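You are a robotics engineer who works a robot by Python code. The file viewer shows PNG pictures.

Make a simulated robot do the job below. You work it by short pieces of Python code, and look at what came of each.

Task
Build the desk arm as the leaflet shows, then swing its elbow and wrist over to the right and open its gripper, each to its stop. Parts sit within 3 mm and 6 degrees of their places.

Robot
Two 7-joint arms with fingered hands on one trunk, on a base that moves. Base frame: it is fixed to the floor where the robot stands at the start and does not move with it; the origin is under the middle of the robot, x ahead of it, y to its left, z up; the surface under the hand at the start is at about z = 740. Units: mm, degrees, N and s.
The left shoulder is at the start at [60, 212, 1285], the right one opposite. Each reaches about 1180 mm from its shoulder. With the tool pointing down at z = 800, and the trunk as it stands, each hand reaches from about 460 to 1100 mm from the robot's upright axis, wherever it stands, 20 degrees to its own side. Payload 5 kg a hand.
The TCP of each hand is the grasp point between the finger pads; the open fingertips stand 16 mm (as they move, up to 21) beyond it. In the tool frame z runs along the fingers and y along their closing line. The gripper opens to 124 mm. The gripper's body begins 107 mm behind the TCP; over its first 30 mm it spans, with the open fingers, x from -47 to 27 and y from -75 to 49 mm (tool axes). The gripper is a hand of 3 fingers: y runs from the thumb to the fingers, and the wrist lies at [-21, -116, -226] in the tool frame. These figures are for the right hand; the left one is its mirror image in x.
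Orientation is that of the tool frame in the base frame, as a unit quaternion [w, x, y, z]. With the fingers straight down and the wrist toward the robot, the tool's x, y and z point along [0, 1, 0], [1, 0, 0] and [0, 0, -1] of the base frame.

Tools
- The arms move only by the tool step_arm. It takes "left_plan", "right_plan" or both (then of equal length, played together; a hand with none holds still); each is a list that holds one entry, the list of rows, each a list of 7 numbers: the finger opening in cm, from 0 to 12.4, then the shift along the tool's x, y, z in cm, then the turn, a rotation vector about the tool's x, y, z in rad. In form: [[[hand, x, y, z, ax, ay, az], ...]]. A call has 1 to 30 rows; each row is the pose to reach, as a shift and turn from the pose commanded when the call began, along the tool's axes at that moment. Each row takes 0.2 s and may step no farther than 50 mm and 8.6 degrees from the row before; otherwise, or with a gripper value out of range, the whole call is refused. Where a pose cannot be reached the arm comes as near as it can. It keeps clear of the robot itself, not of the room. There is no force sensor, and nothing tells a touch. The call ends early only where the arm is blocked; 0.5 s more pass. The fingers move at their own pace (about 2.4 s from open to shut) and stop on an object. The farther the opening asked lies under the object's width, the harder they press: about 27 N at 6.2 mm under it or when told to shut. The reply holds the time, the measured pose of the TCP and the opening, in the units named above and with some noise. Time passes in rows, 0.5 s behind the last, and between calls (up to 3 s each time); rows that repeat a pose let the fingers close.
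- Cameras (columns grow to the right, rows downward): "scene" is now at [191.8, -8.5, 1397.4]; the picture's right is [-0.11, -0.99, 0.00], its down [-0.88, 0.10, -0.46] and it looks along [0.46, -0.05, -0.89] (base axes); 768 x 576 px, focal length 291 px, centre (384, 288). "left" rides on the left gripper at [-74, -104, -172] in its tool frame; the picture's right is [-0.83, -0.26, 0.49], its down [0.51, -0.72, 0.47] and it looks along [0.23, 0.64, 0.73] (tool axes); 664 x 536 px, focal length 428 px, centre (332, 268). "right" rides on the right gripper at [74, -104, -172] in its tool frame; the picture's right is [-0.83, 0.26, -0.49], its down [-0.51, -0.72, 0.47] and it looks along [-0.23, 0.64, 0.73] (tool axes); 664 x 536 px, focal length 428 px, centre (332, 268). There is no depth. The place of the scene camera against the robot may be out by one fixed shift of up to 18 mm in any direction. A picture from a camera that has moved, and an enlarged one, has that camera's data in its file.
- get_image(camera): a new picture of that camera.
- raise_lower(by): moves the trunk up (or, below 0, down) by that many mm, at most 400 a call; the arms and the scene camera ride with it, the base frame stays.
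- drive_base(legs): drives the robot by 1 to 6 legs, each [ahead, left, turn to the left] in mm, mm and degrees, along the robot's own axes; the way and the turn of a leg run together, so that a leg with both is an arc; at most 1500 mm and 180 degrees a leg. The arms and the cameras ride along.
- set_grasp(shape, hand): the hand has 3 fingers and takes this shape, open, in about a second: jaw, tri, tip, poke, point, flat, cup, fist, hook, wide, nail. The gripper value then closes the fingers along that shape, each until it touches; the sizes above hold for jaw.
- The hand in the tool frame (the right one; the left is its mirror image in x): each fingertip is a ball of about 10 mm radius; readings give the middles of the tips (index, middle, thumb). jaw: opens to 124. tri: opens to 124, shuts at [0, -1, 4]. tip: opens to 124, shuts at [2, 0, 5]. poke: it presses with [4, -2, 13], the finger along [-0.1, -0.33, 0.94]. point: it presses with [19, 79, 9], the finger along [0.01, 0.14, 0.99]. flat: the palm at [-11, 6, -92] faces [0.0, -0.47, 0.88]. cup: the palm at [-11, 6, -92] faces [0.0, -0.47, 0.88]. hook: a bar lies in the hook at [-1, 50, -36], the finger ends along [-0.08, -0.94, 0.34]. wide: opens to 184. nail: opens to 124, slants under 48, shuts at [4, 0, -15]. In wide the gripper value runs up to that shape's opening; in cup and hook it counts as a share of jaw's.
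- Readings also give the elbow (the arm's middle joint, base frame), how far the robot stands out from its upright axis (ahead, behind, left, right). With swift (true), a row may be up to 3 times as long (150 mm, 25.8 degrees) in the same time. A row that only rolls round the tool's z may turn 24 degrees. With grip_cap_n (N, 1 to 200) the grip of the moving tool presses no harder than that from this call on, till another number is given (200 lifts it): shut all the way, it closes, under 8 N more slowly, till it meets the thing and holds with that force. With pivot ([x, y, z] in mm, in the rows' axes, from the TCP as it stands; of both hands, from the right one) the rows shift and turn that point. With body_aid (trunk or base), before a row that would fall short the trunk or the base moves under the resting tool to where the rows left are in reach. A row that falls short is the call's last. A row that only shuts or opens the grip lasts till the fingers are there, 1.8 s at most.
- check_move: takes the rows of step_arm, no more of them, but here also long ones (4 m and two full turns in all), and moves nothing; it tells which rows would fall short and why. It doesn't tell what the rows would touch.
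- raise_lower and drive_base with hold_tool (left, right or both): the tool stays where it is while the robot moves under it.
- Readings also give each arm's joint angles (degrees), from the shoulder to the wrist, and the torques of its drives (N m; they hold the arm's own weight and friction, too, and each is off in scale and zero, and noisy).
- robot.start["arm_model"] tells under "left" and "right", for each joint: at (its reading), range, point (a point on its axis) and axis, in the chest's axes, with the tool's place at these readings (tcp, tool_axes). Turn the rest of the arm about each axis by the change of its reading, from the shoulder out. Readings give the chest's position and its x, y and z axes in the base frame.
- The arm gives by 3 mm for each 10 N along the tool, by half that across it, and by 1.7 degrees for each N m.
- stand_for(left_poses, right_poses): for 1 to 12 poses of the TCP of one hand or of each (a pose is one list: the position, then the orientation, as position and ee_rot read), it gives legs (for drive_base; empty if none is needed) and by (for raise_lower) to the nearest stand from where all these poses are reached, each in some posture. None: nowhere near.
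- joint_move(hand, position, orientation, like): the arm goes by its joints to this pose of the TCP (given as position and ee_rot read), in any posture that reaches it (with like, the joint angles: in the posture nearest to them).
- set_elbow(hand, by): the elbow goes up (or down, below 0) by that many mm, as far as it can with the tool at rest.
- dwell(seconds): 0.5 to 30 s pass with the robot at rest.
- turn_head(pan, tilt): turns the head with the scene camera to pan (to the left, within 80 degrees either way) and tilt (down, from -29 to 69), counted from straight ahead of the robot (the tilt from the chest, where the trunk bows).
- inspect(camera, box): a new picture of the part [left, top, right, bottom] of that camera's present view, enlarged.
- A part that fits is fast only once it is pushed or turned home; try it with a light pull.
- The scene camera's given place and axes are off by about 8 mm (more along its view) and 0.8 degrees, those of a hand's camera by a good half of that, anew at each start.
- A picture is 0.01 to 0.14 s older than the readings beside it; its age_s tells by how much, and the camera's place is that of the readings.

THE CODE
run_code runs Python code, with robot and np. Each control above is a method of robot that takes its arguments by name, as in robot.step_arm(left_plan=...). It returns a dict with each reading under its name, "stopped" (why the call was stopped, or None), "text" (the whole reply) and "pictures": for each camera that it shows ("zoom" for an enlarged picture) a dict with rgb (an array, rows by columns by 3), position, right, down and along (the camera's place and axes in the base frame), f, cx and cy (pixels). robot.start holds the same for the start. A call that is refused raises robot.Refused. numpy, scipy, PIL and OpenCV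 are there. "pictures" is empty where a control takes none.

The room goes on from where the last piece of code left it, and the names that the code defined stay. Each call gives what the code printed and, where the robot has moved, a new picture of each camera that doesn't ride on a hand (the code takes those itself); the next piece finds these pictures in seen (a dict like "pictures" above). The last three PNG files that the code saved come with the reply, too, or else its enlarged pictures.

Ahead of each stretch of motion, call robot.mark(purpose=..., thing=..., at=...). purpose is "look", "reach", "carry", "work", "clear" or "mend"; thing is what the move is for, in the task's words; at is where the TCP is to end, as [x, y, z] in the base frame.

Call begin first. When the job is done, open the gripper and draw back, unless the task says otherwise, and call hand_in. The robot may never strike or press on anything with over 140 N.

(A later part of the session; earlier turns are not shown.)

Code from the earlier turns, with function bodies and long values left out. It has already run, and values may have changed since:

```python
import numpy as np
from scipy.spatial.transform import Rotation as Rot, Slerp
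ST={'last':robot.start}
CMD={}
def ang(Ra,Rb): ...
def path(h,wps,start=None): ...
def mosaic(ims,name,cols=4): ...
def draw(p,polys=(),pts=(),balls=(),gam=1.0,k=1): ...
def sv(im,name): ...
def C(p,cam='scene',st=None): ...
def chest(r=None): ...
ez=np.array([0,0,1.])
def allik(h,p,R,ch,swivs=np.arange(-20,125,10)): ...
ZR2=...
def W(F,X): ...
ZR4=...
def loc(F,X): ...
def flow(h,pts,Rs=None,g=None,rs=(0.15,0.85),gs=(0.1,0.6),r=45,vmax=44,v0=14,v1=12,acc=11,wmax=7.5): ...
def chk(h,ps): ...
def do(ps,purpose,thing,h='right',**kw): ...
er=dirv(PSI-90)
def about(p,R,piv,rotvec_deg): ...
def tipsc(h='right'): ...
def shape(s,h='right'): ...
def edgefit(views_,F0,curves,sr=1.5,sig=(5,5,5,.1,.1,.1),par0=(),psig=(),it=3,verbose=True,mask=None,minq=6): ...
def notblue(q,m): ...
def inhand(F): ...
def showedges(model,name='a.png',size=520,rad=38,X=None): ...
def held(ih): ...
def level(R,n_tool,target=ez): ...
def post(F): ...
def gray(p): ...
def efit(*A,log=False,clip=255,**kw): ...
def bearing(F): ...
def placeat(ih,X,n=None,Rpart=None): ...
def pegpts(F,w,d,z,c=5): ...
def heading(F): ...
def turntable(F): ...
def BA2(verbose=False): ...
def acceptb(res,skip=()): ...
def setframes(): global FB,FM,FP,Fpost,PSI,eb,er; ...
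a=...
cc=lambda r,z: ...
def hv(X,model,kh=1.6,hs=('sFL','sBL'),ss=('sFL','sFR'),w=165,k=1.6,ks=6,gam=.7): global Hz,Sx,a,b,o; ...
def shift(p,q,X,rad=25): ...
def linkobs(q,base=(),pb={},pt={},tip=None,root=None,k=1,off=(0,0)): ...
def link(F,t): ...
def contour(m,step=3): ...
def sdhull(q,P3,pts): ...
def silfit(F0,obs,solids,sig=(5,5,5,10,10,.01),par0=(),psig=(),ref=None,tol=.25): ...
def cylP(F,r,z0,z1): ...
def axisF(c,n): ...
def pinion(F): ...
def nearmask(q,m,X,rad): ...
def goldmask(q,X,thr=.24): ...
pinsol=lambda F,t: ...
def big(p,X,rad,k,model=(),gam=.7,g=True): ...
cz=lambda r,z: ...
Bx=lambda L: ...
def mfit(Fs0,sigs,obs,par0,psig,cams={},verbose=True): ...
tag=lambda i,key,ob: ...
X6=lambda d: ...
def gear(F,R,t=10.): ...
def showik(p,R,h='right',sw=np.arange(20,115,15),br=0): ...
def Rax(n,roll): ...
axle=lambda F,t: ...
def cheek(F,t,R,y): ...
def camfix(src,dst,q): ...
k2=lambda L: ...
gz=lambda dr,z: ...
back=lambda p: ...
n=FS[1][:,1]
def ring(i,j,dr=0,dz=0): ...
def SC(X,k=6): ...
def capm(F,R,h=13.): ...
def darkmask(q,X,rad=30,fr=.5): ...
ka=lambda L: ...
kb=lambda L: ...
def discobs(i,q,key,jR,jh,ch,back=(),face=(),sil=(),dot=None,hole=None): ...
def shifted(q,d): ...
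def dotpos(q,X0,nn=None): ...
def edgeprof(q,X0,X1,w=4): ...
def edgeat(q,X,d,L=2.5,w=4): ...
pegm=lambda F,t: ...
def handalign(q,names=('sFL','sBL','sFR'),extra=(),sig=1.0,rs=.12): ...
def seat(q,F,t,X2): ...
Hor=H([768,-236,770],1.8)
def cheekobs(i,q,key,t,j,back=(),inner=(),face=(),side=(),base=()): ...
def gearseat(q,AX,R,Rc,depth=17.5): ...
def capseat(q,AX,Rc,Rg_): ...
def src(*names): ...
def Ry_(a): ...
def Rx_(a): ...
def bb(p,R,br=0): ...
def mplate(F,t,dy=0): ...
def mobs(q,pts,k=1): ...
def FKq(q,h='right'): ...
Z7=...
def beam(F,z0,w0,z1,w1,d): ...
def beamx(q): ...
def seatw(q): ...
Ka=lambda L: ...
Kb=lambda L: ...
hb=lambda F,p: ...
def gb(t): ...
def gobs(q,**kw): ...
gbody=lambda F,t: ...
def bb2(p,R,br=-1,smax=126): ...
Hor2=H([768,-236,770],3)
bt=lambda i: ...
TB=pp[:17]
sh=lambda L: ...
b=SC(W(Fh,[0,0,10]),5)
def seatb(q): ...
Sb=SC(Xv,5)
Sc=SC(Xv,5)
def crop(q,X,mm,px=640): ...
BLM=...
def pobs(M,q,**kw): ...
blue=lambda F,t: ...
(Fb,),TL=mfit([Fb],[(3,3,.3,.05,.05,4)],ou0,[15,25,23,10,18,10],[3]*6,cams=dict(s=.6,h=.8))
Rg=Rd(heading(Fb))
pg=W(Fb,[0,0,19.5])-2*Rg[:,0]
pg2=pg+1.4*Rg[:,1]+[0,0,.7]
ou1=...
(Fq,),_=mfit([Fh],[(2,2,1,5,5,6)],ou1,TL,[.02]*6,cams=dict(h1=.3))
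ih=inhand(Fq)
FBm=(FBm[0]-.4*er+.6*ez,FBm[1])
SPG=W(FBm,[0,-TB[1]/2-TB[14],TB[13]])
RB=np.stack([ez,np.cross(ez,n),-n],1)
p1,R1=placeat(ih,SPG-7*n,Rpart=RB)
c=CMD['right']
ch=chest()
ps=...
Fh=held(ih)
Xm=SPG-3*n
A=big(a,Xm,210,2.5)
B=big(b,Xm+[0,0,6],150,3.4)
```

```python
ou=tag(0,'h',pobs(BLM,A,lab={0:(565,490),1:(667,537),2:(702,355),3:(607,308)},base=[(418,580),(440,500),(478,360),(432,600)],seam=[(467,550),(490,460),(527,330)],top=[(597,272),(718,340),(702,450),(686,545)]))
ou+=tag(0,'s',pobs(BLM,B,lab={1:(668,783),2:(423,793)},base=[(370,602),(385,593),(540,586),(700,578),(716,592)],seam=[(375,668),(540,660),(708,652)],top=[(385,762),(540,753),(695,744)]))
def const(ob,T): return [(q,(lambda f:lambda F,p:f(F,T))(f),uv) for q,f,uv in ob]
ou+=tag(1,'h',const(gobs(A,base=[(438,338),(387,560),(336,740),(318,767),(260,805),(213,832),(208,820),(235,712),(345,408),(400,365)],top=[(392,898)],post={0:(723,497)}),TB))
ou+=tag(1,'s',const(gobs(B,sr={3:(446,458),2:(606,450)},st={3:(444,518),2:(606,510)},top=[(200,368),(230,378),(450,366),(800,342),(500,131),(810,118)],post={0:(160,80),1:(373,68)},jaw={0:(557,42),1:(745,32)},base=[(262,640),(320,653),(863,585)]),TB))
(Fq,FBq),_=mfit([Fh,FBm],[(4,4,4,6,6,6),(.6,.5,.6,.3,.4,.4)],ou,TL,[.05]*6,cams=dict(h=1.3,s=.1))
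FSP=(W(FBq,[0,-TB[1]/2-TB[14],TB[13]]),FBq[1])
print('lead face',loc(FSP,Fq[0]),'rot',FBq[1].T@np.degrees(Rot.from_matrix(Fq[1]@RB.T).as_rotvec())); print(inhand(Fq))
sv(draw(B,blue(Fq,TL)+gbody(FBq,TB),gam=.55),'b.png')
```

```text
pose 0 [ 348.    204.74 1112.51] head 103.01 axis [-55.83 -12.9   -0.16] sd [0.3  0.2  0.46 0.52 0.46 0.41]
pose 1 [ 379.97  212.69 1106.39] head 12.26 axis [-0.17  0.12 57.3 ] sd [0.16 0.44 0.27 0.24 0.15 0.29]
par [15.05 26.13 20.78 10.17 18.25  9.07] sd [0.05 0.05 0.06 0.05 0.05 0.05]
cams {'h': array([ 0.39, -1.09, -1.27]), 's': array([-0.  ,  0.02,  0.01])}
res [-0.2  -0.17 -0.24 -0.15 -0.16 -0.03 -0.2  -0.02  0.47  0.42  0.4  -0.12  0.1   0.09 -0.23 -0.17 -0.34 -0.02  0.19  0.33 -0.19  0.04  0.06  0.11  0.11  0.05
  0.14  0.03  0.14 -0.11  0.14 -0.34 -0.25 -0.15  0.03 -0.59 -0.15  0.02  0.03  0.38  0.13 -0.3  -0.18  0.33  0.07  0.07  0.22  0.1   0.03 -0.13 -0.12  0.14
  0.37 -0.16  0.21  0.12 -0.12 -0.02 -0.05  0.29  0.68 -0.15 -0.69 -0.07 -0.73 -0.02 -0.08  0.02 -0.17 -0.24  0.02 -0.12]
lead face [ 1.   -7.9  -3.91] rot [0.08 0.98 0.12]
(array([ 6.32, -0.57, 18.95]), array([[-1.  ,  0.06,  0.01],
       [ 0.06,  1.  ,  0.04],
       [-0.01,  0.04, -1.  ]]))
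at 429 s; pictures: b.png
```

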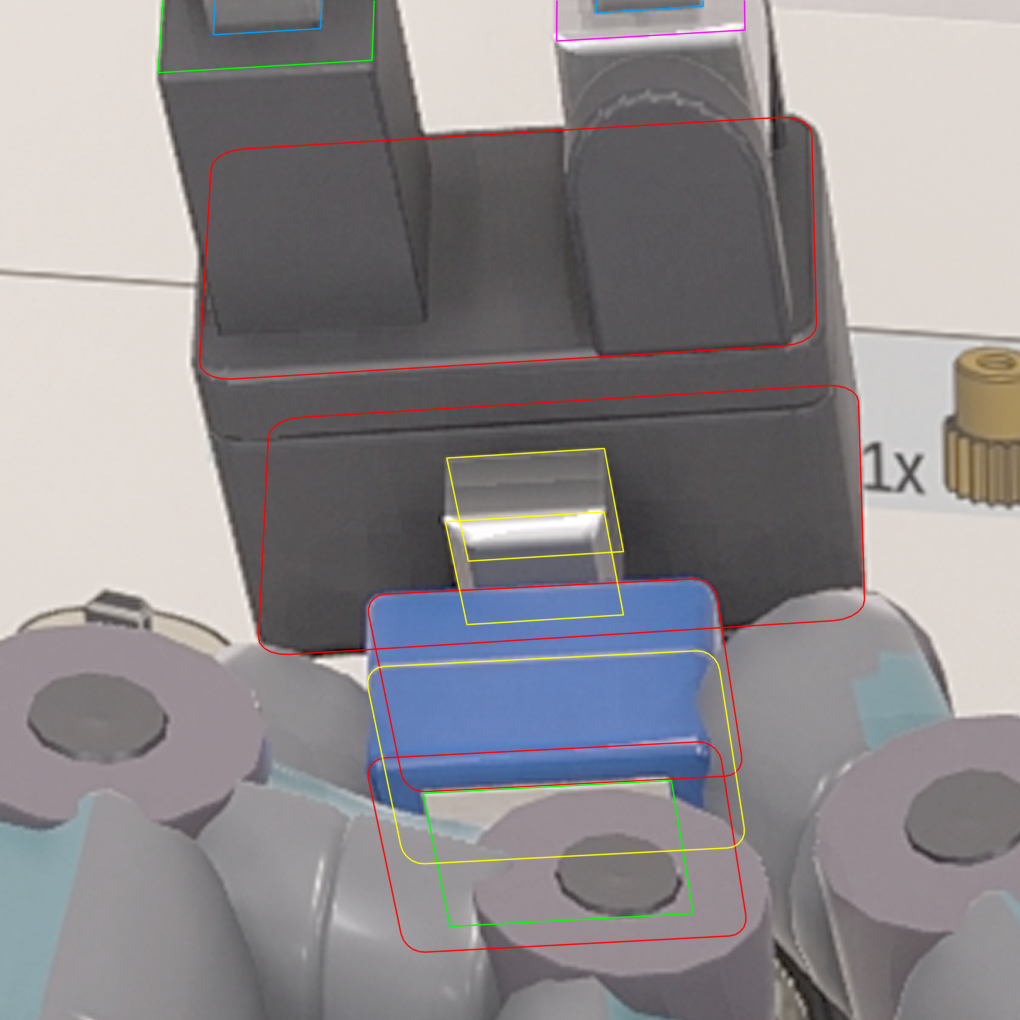

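```python
ih=inhand(Fq); nb=FBq[1][:,1]*.5+n*.5; nb/=np.linalg.norm(nb)
RB=np.stack([ez,np.cross(ez,nb),-nb],1); RB[:,0]=np.cross(RB[:,1],RB[:,2]); RB[:,1]=np.cross(RB[:,2],RB[:,0])
pa,Ra=placeat(ih,FSP[0]-2.2*nb,Rpart=RB)
do(path('right',[dict(p=pa,R=Ra,n=2)]),'carry','blue box'); print(ST['last']['right_fingertips'])
Fh=held(ih); Xm=SPG-3*n
hv(Xm,blue(Fh,TL)+gbody(FBq,TB),kh=2.2,hs=(),ss=(),w=150,gam=.55)
A=big(a,Xm,210,2.5); B=big(b,Xm+[0,0,6],150,3.4)
sv(draw(A,[],gam=.5),'a.png'); sv(draw(B,blue(Fh,TL)+gbody(FBq,TB),gam=.55),'b.png'); sv(draw(A,blue(Fh,TL)+gbody(FBq,TB)[:1],gam=.5),'c.png')
```

```text
every row is in reach
right tcp [ 334.65  202.73 1122.96] err [-0.37  0.49  0.06] (read [-0.92 -0.74 -1.79] ) aerr [ 0.16  0.04 -0.28] w 22.9 q [ 121.   37. -123.  136.  -30.  -65.   30.]
[[5.5, 20.9, 5.7], [-13.6, -3.1, -71.1], [1.8, -20.0, 3.1]]
at 429 s; pictures: scene, a.png, b.png, c.png
```

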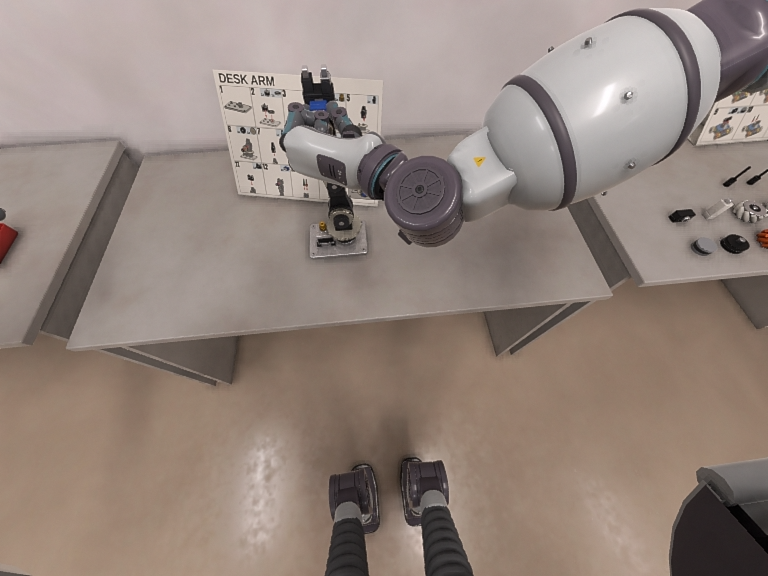

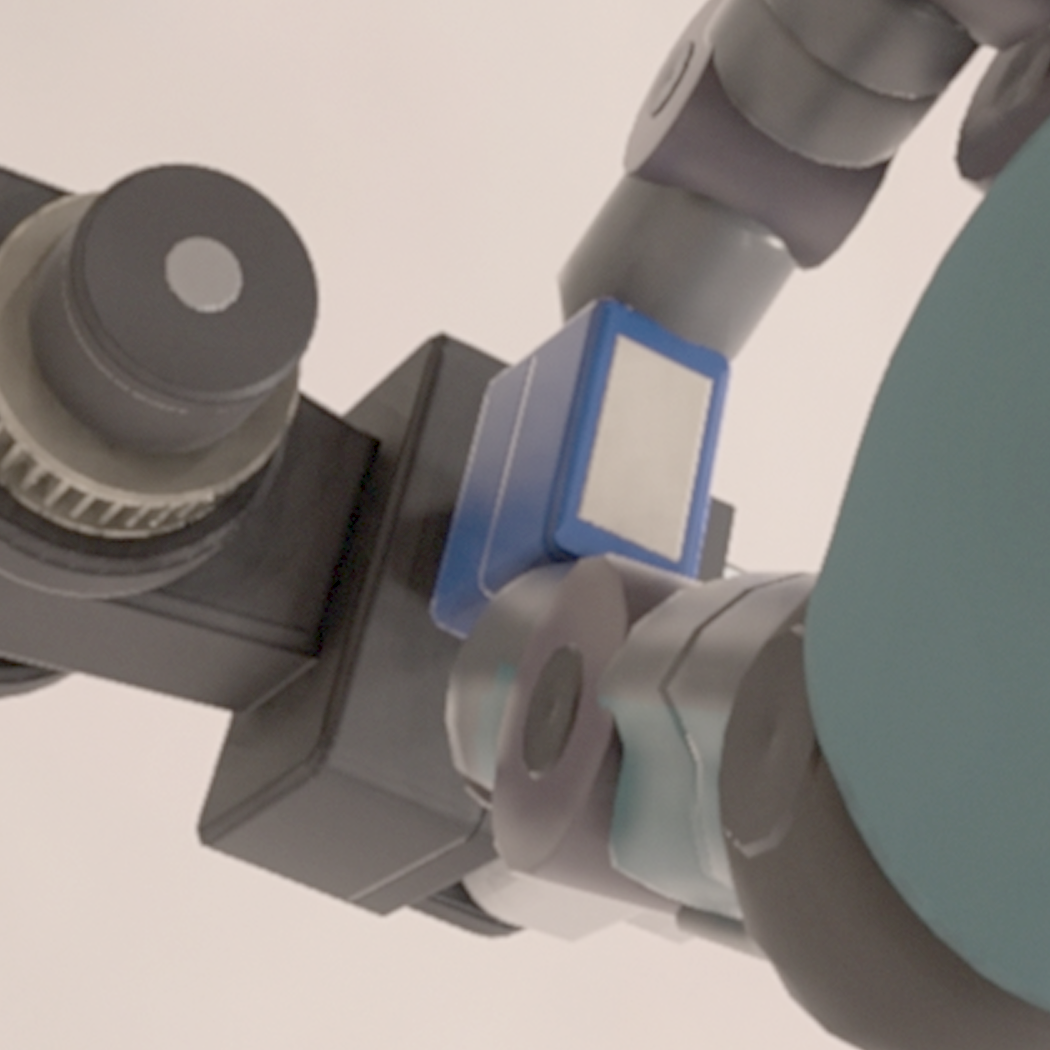

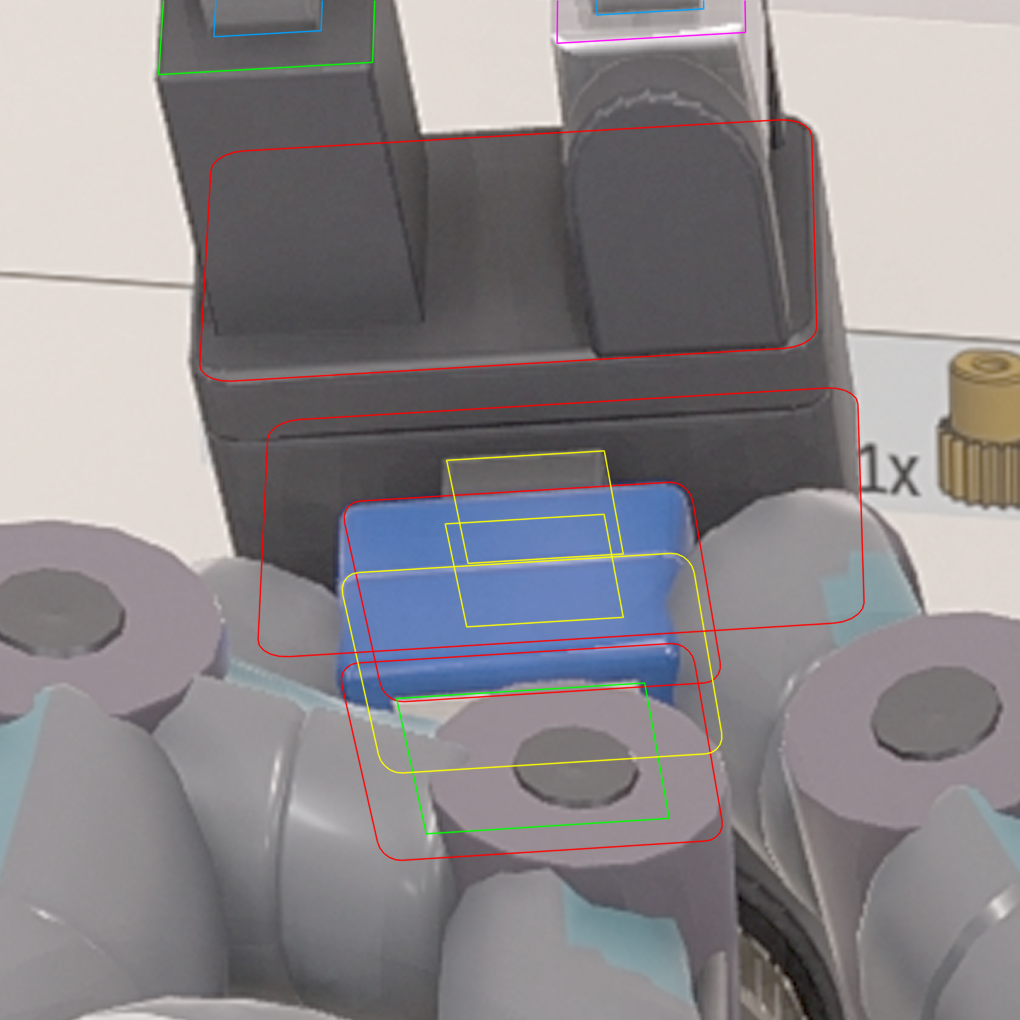

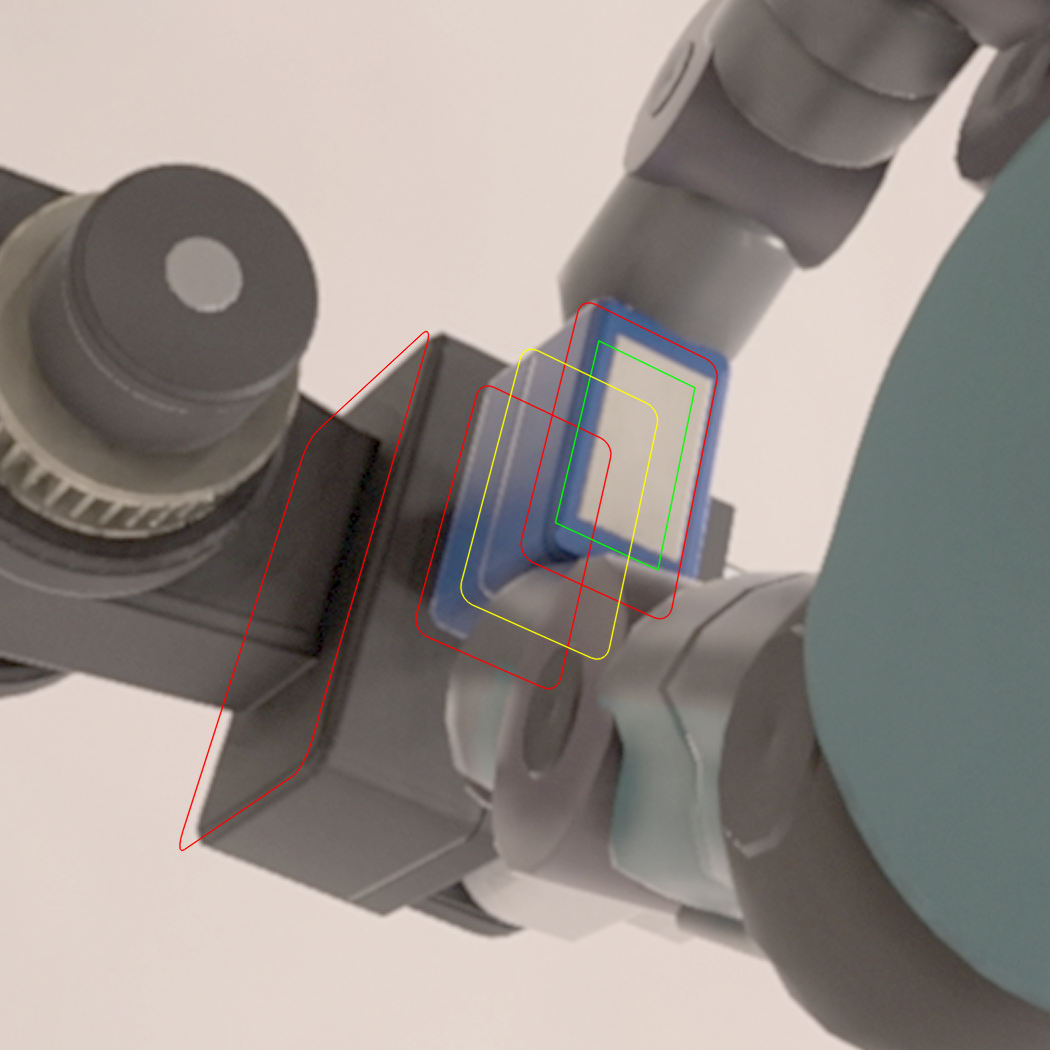

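```python
p0=CMD['right']['p'].copy(); Xv=SPG+[0,0,6]
def seatl(q):
    e=edgeat(q,FSP[0]+nb*(dep-9.07)+7.5*ez,nb,3.5,6); r_=edgeat(q,W(FBq,[-3,-TB[1]/2,15.9]),nb,3,10); return e,r_
do(path('right',[dict(p=p0+6.5*nb,v=2.2)]),'carry','blue box'); print(ST['last']['right_fingertips'])
Fh=held(ih); Sa=SC(Xv)
sv(draw(big(Sa,Xv,150,3.4),blue(Fh,TL)+gbody(FBq,TB)[:2],gam=.55),'b.png')
```

```text
every row is in reach
right tcp [ 340.89  205.67 1121.38] err [-0.48  2.02 -1.53] (read [-0.37 -0.45 -1.91] ) aerr [ 0.29  0.09 -0.23] w 22.9 q [ 121.   37. -122.  135.  -30.  -65.   31.]
[[5.5, 20.9, 5.7], [-13.6, -3.1, -71.1], [1.8, -20.0, 3.1]]
at 430 s; pictures: scene, b.png
```

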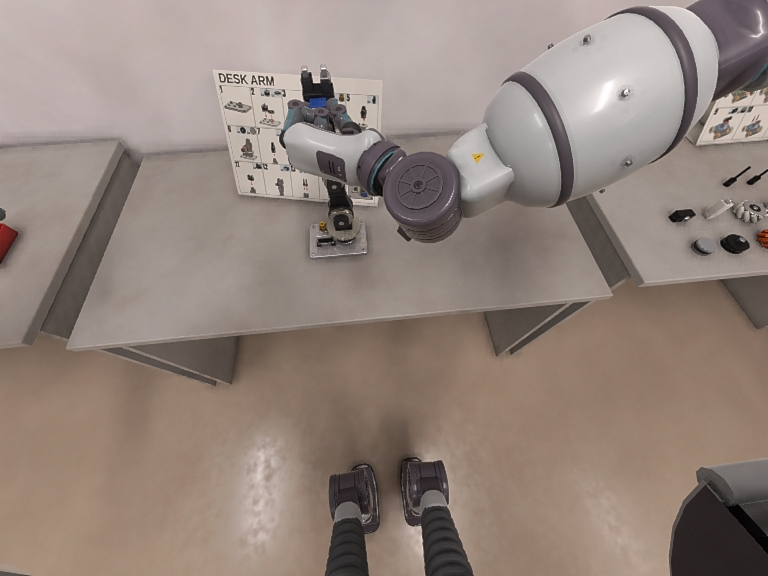

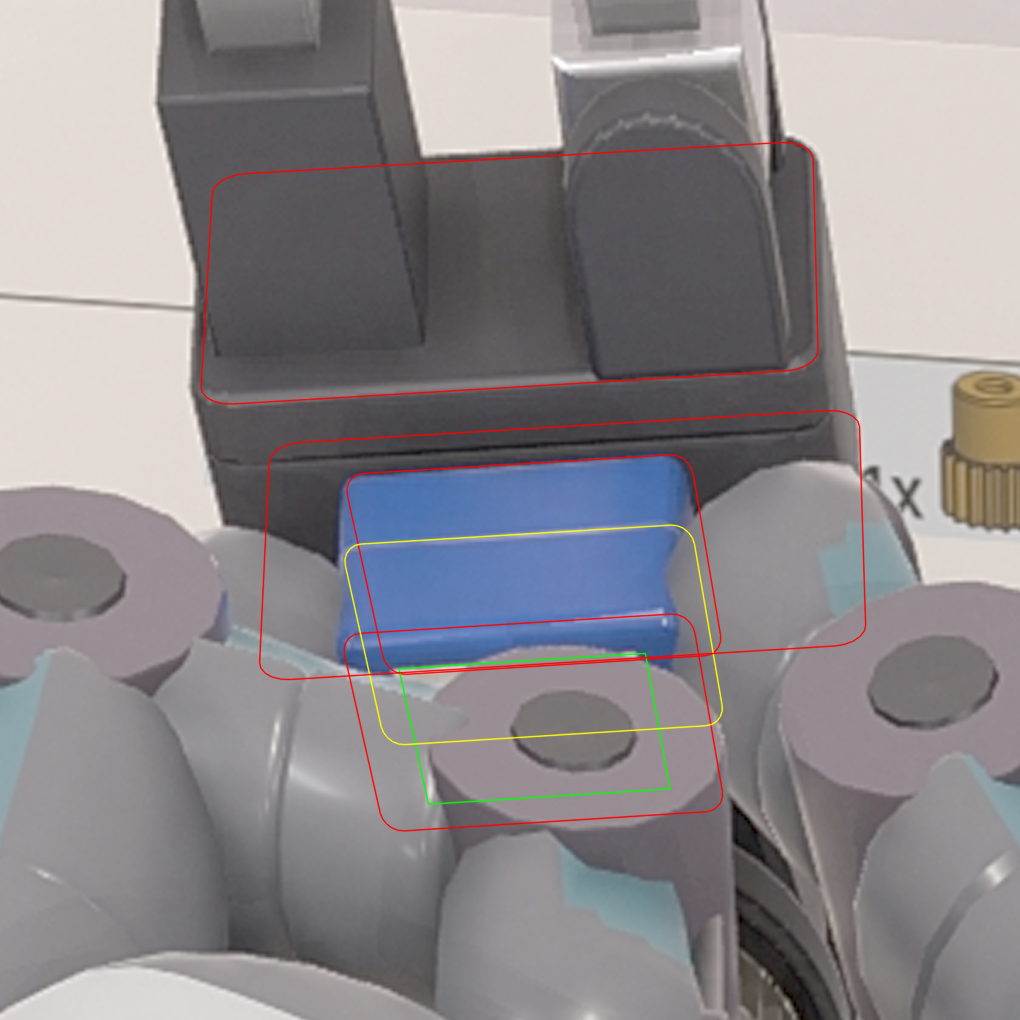

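```python
def seatl(q):
    e=edgeat(q,FSP[0]+nb*(7.5)+7.4*ez,nb,4,6); r_=edgeat(q,W(FBq,[4.5,-TB[1]/2,20]),nb,3,1.5); f_=edgeat(q,W(FBq,[14,-TB[1]/2+.5,20.3]),nb,3,4); return 'box',round(7.5+e,2),'body',r_,f_
print(seatl(Sa))
do(path('right',[dict(p=p0+13*nb,v=3.3)]),'work','blue box'); Sb=SC(Xv); print(seatl(Sb),ST['last']['right_fingertips'])
do(path('right',[dict(p=p0+18.5*nb,v=2.8)]),'work','blue box'); Sc=SC(Xv); print(seatl(Sc),ST['last']['right_fingertips'])
mosaic([draw(big(q,Xv,110,2.6),[],gam=.55) for q in (Sa,Sb,Sc)],'a.png')
```

```text
Traceback (most recent call last):
  File "code284", line 3, in <module>
    print(seatl(Sa))
          ~~~~~^^^^
  File "code284", line 2, in seatl
    e=edgeat(q,FSP[0]+nb*(7.5)+7.4*ez,nb,4,6); r_=edgeat(q,W(FBq,[4.5,-TB[1]/2,20]),nb,3,1.5); f_=edgeat(q,W(FBq,[14,-TB[1]/2+.5,20.3]),nb,3,4); return 'box',round(7.5+e,2),'body',r_,f_
                                                  ~~~~~~^^^^^^^^^^^^^^^^^^^^^^^^^^^^^^^^^^^^^
  File "code176", line 7, in edgeat
    X=np.array(X,float); pr=edgeprof(q,X-L*d,X+L*d,w); gr=np.abs(np.gradient(ndi.gaussian_filter1d(pr,4))); i=gr[4:-4].argmax()+4; return round((i/(len(pr)-1)*2-1)*L,2)
                            ~~~~~~~~^^^^^^^^^^^^^^^^^
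  File "code176", line 4, in edgeprof
    return np.mean([ndi.map_coordinates(g,[u0[1]+t*(u1[1]-u0[1])-.5,u0[0]+t*(u1[0]-u0[0])-.5+dx],order=3) for dx in range(-w,w+1)],0)
                                                                                                                    ~~~~~^^^^^^^^
TypeError: 'float' object cannot be interpreted as an integer
at 430 s; pictures: none, as the robot has not moved
```

```python
def seatl(q):
    e=edgeat(q,FSP[0]+nb*(7.5)+7.4*ez,nb,4,6); f_=edgeat(q,W(FBq,[14,-TB[1]/2+.5,20.3]),nb,3,4); return 'box',round(7.5+e,2),'body',f_,'rel',round(7.5+e-f_,2)
print(seatl(Sa))
do(path('right',[dict(p=p0+13*nb,v=3.3)]),'work','blue box'); Sb=SC(Xv); print(seatl(Sb),ST['last']['right_fingertips'])
do(path('right',[dict(p=p0+18.5*nb,v=2.8)]),'work','blue box'); Sc=SC(Xv); print(seatl(Sc),ST['last']['right_fingertips'])
mosaic([draw(big(q,Xv,110,2.6),[],gam=.55) for q in (Sa,Sb,Sc)],'a.png')
```

```text
('box', np.float64(4.35), 'body', np.float64(0.17), 'rel', np.float64(4.18))
every row is in reach
right tcp [ 344.75  204.79 1123.65] err [-2.96 -0.28  0.74] (read [-3.31 -0.37 -1.72] ) aerr [ 0.16  0.09 -0.3 ] w 24.2 q [ 121.   37. -122.  135.  -30.  -64.   31.]
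('box', np.float64(8.46), 'body', np.float64(1.46), 'rel', np.float64(7.0)) [[4.6, 19.0, 5.0], [-13.6, -3.1, -71.1], [4.8, -19.6, 2.8]]
every row is in reach
right tcp [ 345.81  207.46 1122.76] err [-7.27  1.2  -0.17] (read [-6.68 -0.57 -0.33] ) aerr [ 0.03  0.2  -0.22] w 24.3 q [ 122.   37. -123.  134.  -29.  -64.   31.]
('box', np.float64(9.81), 'body', np.float64(1.86), 'rel', np.float64(7.95)) [[4.0, 19.5, 4.3], [-13.6, -3.1, -71.1], [3.5, -21.5, 3.0]]
at 432 s; pictures: scene, a.png
```

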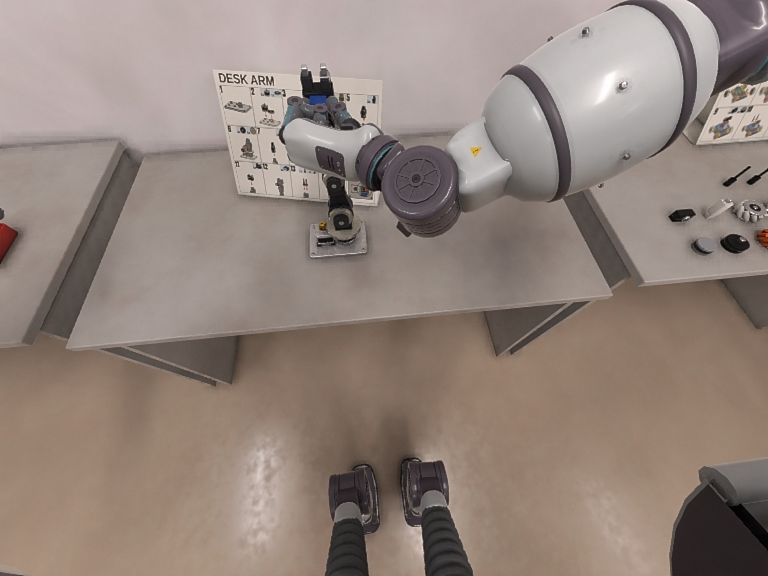

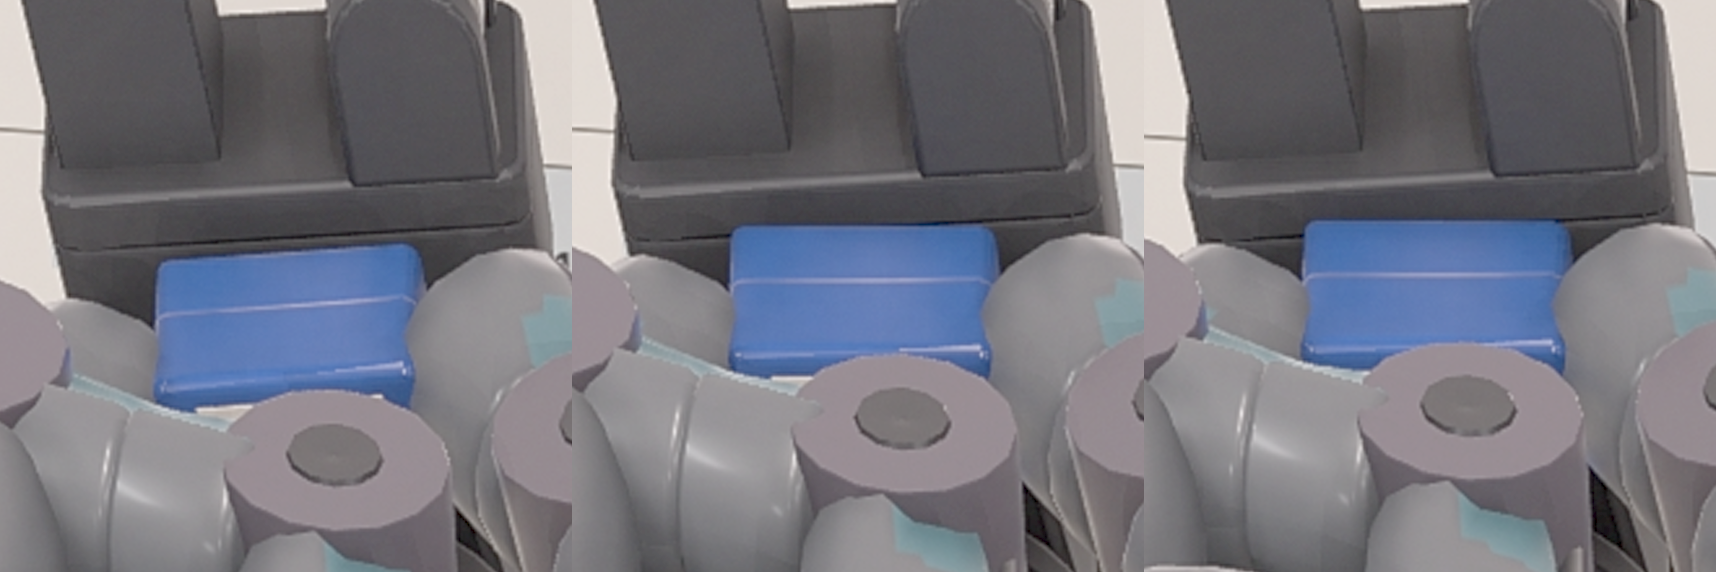

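```python
do(path('right',[dict(p=p0+6*nb,v=4.2)]),'work','blue box'); Sd=SC(Xv); print(seatl(Sd),ST['last']['right_fingertips'])
mosaic([draw(big(q,Xv,110,3.4),[],gam=.55) for q in (Sc,Sd)],'a.png')
```

```text
every row is in reach
right tcp [ 343.88  205.92 1121.66] err [ 3.    2.38 -1.24] (read [ 3.32  0.66 -2.3 ] ) aerr [ 0.1   0.14 -0.4 ] w 24.3 q [ 122.   37. -122.  135.  -29.  -65.   31.]
('box', np.float64(7.19), 'body', np.float64(-0.68), 'rel', np.float64(7.87)) [[2.7, 19.7, 3.6], [-13.6, -3.1, -71.1], [3.5, -21.5, 3.0]]
at 433 s; pictures: scene, a.png
```

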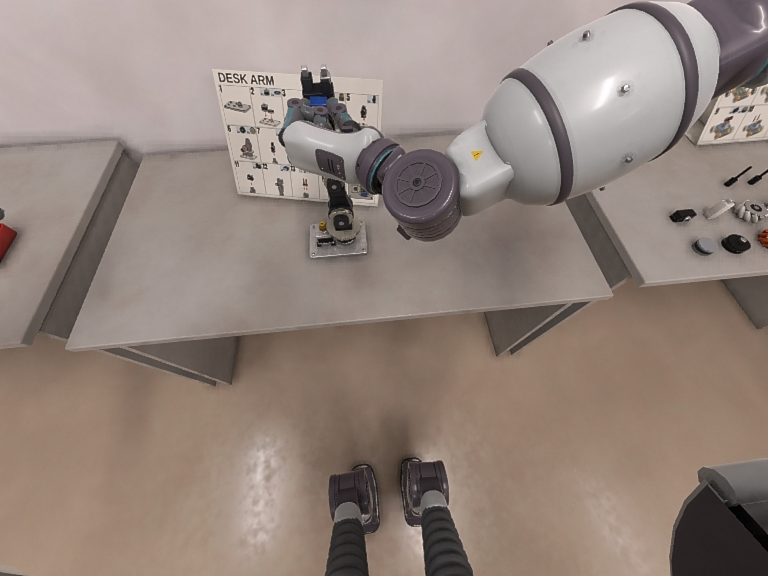

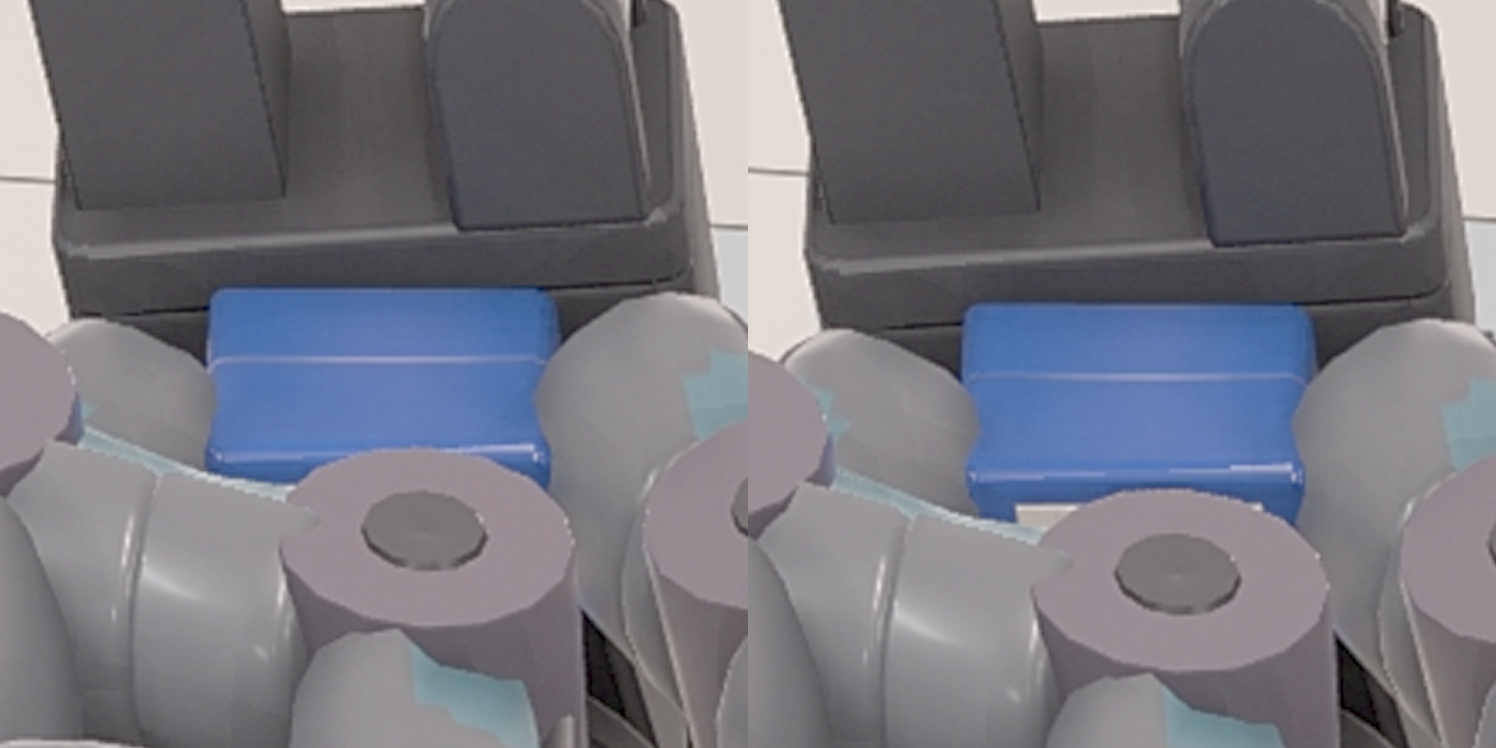

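```python
c=CMD['right']; pn,Rn=about(p0+10.2*nb,c['R'],FSP[0],-3.5*nb)
do(path('right',[dict(p=pn,R=Rn,n=2)]),'work','blue box'); Se=SC(Xv); print(seatl(Se),ST['last']['right_fingertips'])
mosaic([draw(big(q,Xv,110,3.4),[],gam=.55) for q in (Sd,Se)],'a.png')
```

```text
every row is in reach
right tcp [ 343.33  205.12 1122.32] err [-1.57  0.28 -0.61] (read [-0.09  0.55 -1.94] ) aerr [-0.14  0.31 -0.24] w 24.2 q [ 124.   37. -123.  135.  -26.  -63.   28.]
('box', np.float64(8.8), 'body', np.float64(1.19), 'rel', np.float64(7.61)) [[2.7, 19.7, 3.6], [-13.6, -3.1, -71.1], [3.9, -20.3, 3.0]]
at 433 s; pictures: scene, a.png
```

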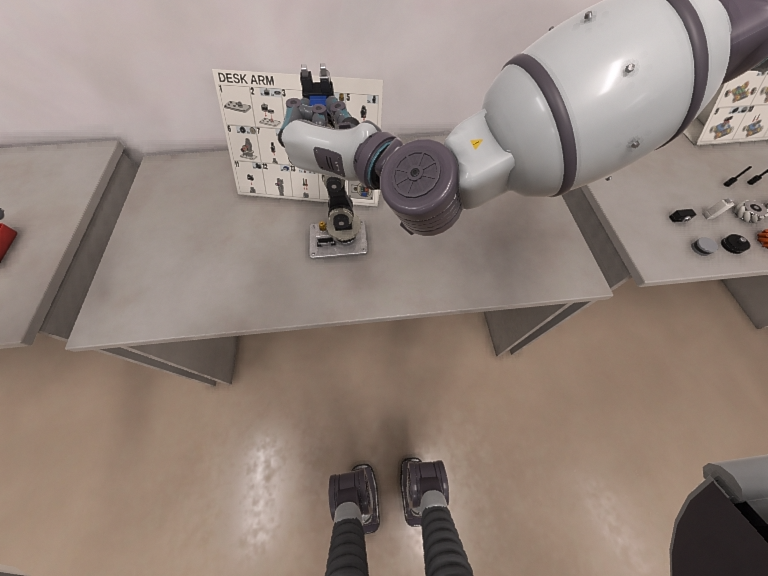

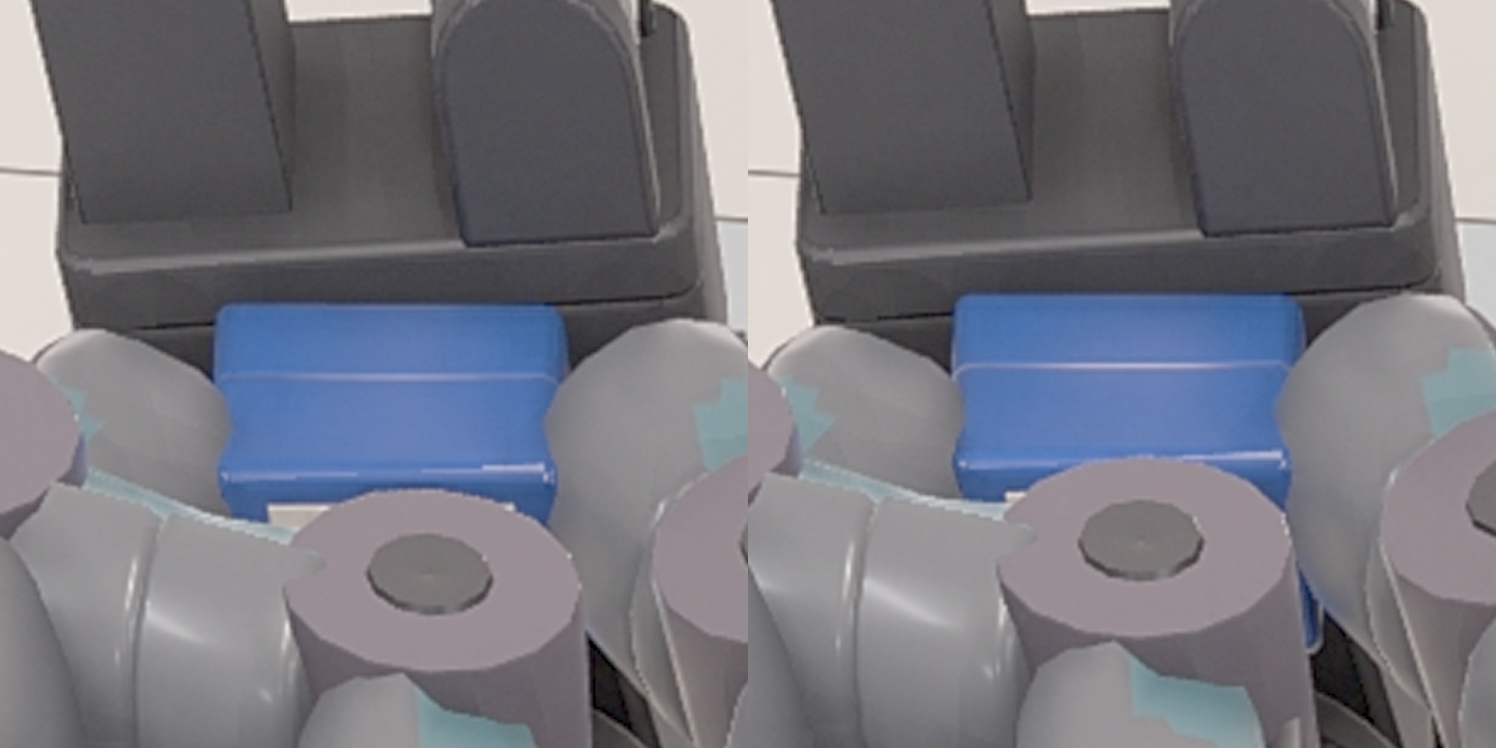

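```python
XG=np.array([490,-53,772.]); XO=np.array([768,-236,772.])
g4=C(ZR4['green'],'right'); o2=C(ZR2['or'],'right')
V=[crop(SC(XG),XG,45),crop(g4,XG,45),crop(Z7['orange'],XO,45),crop(Hor,XO,45),crop(o2,XO,45),crop(Hor2,XO,45)]
for v in V: print(v['position'])
mosaic([draw(v,gam=.7) for v in V],'a.png',cols=3)
```

```text
[ -92.47   51.87 1384.29]
[ 488.2  -207.5   947.01]
[ -93.48   51.67 1386.39]
[ 648.6  -236.45  933.77]
[ 532.44 -127.78 1122.28]
[679.12 -51.   966.2 ]
at 433 s; pictures: a.png
```

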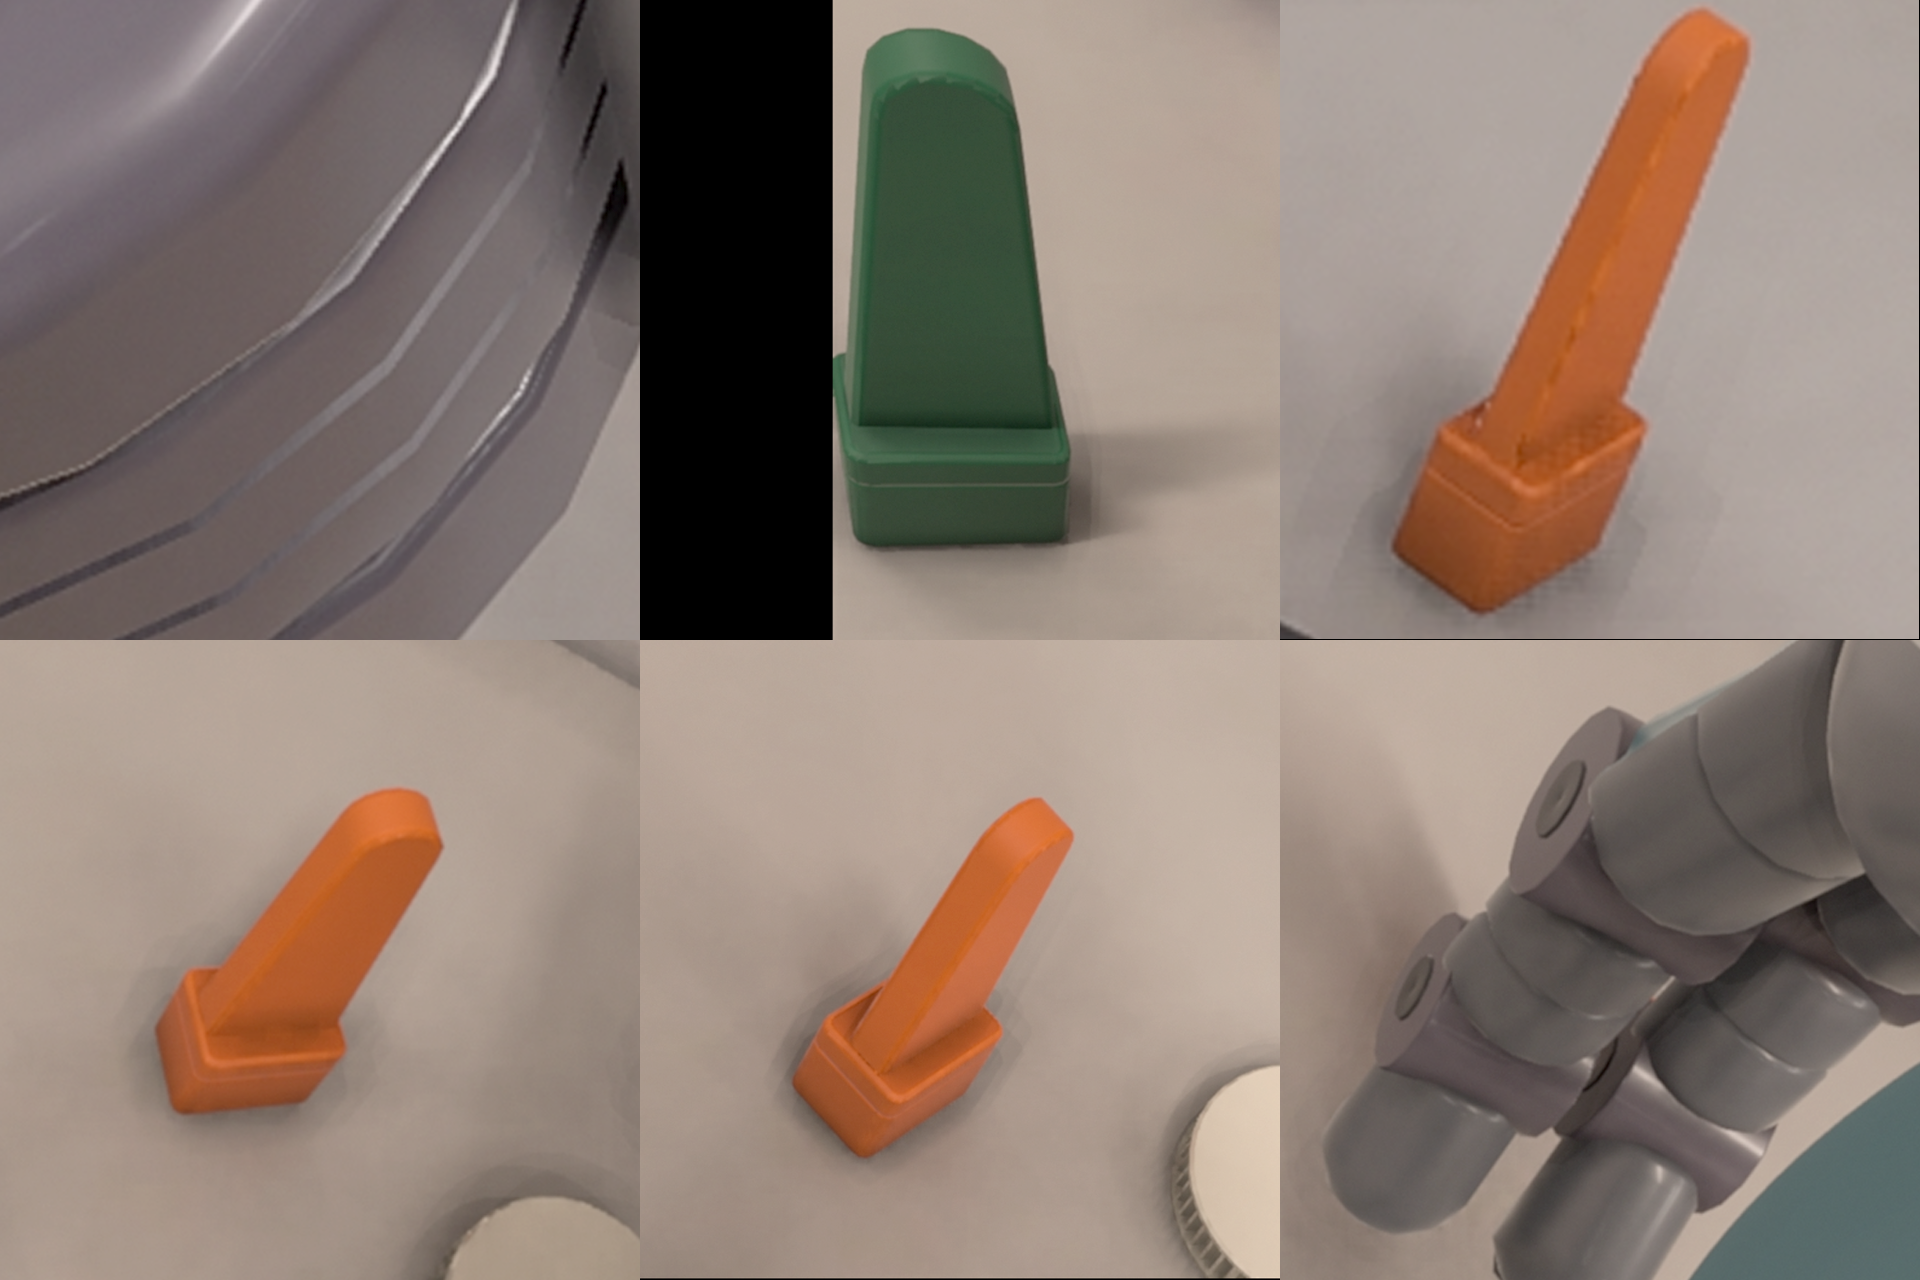

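```python
V0=crop(Z7['green'],XG,42,900); V1=crop(g4,XG+[8,0,0],42,900); V2=crop(Z7['orange'],XO,48,900); V3=crop(Hor,XO,32,900)
mosaic([draw(v,gam=.6) for v in (V0,V1)],'a.png'); mosaic([draw(v,gam=.8) for v in (V2,V3)],'b.png')
```

```text
at 433 s; pictures: a.png, b.png
```

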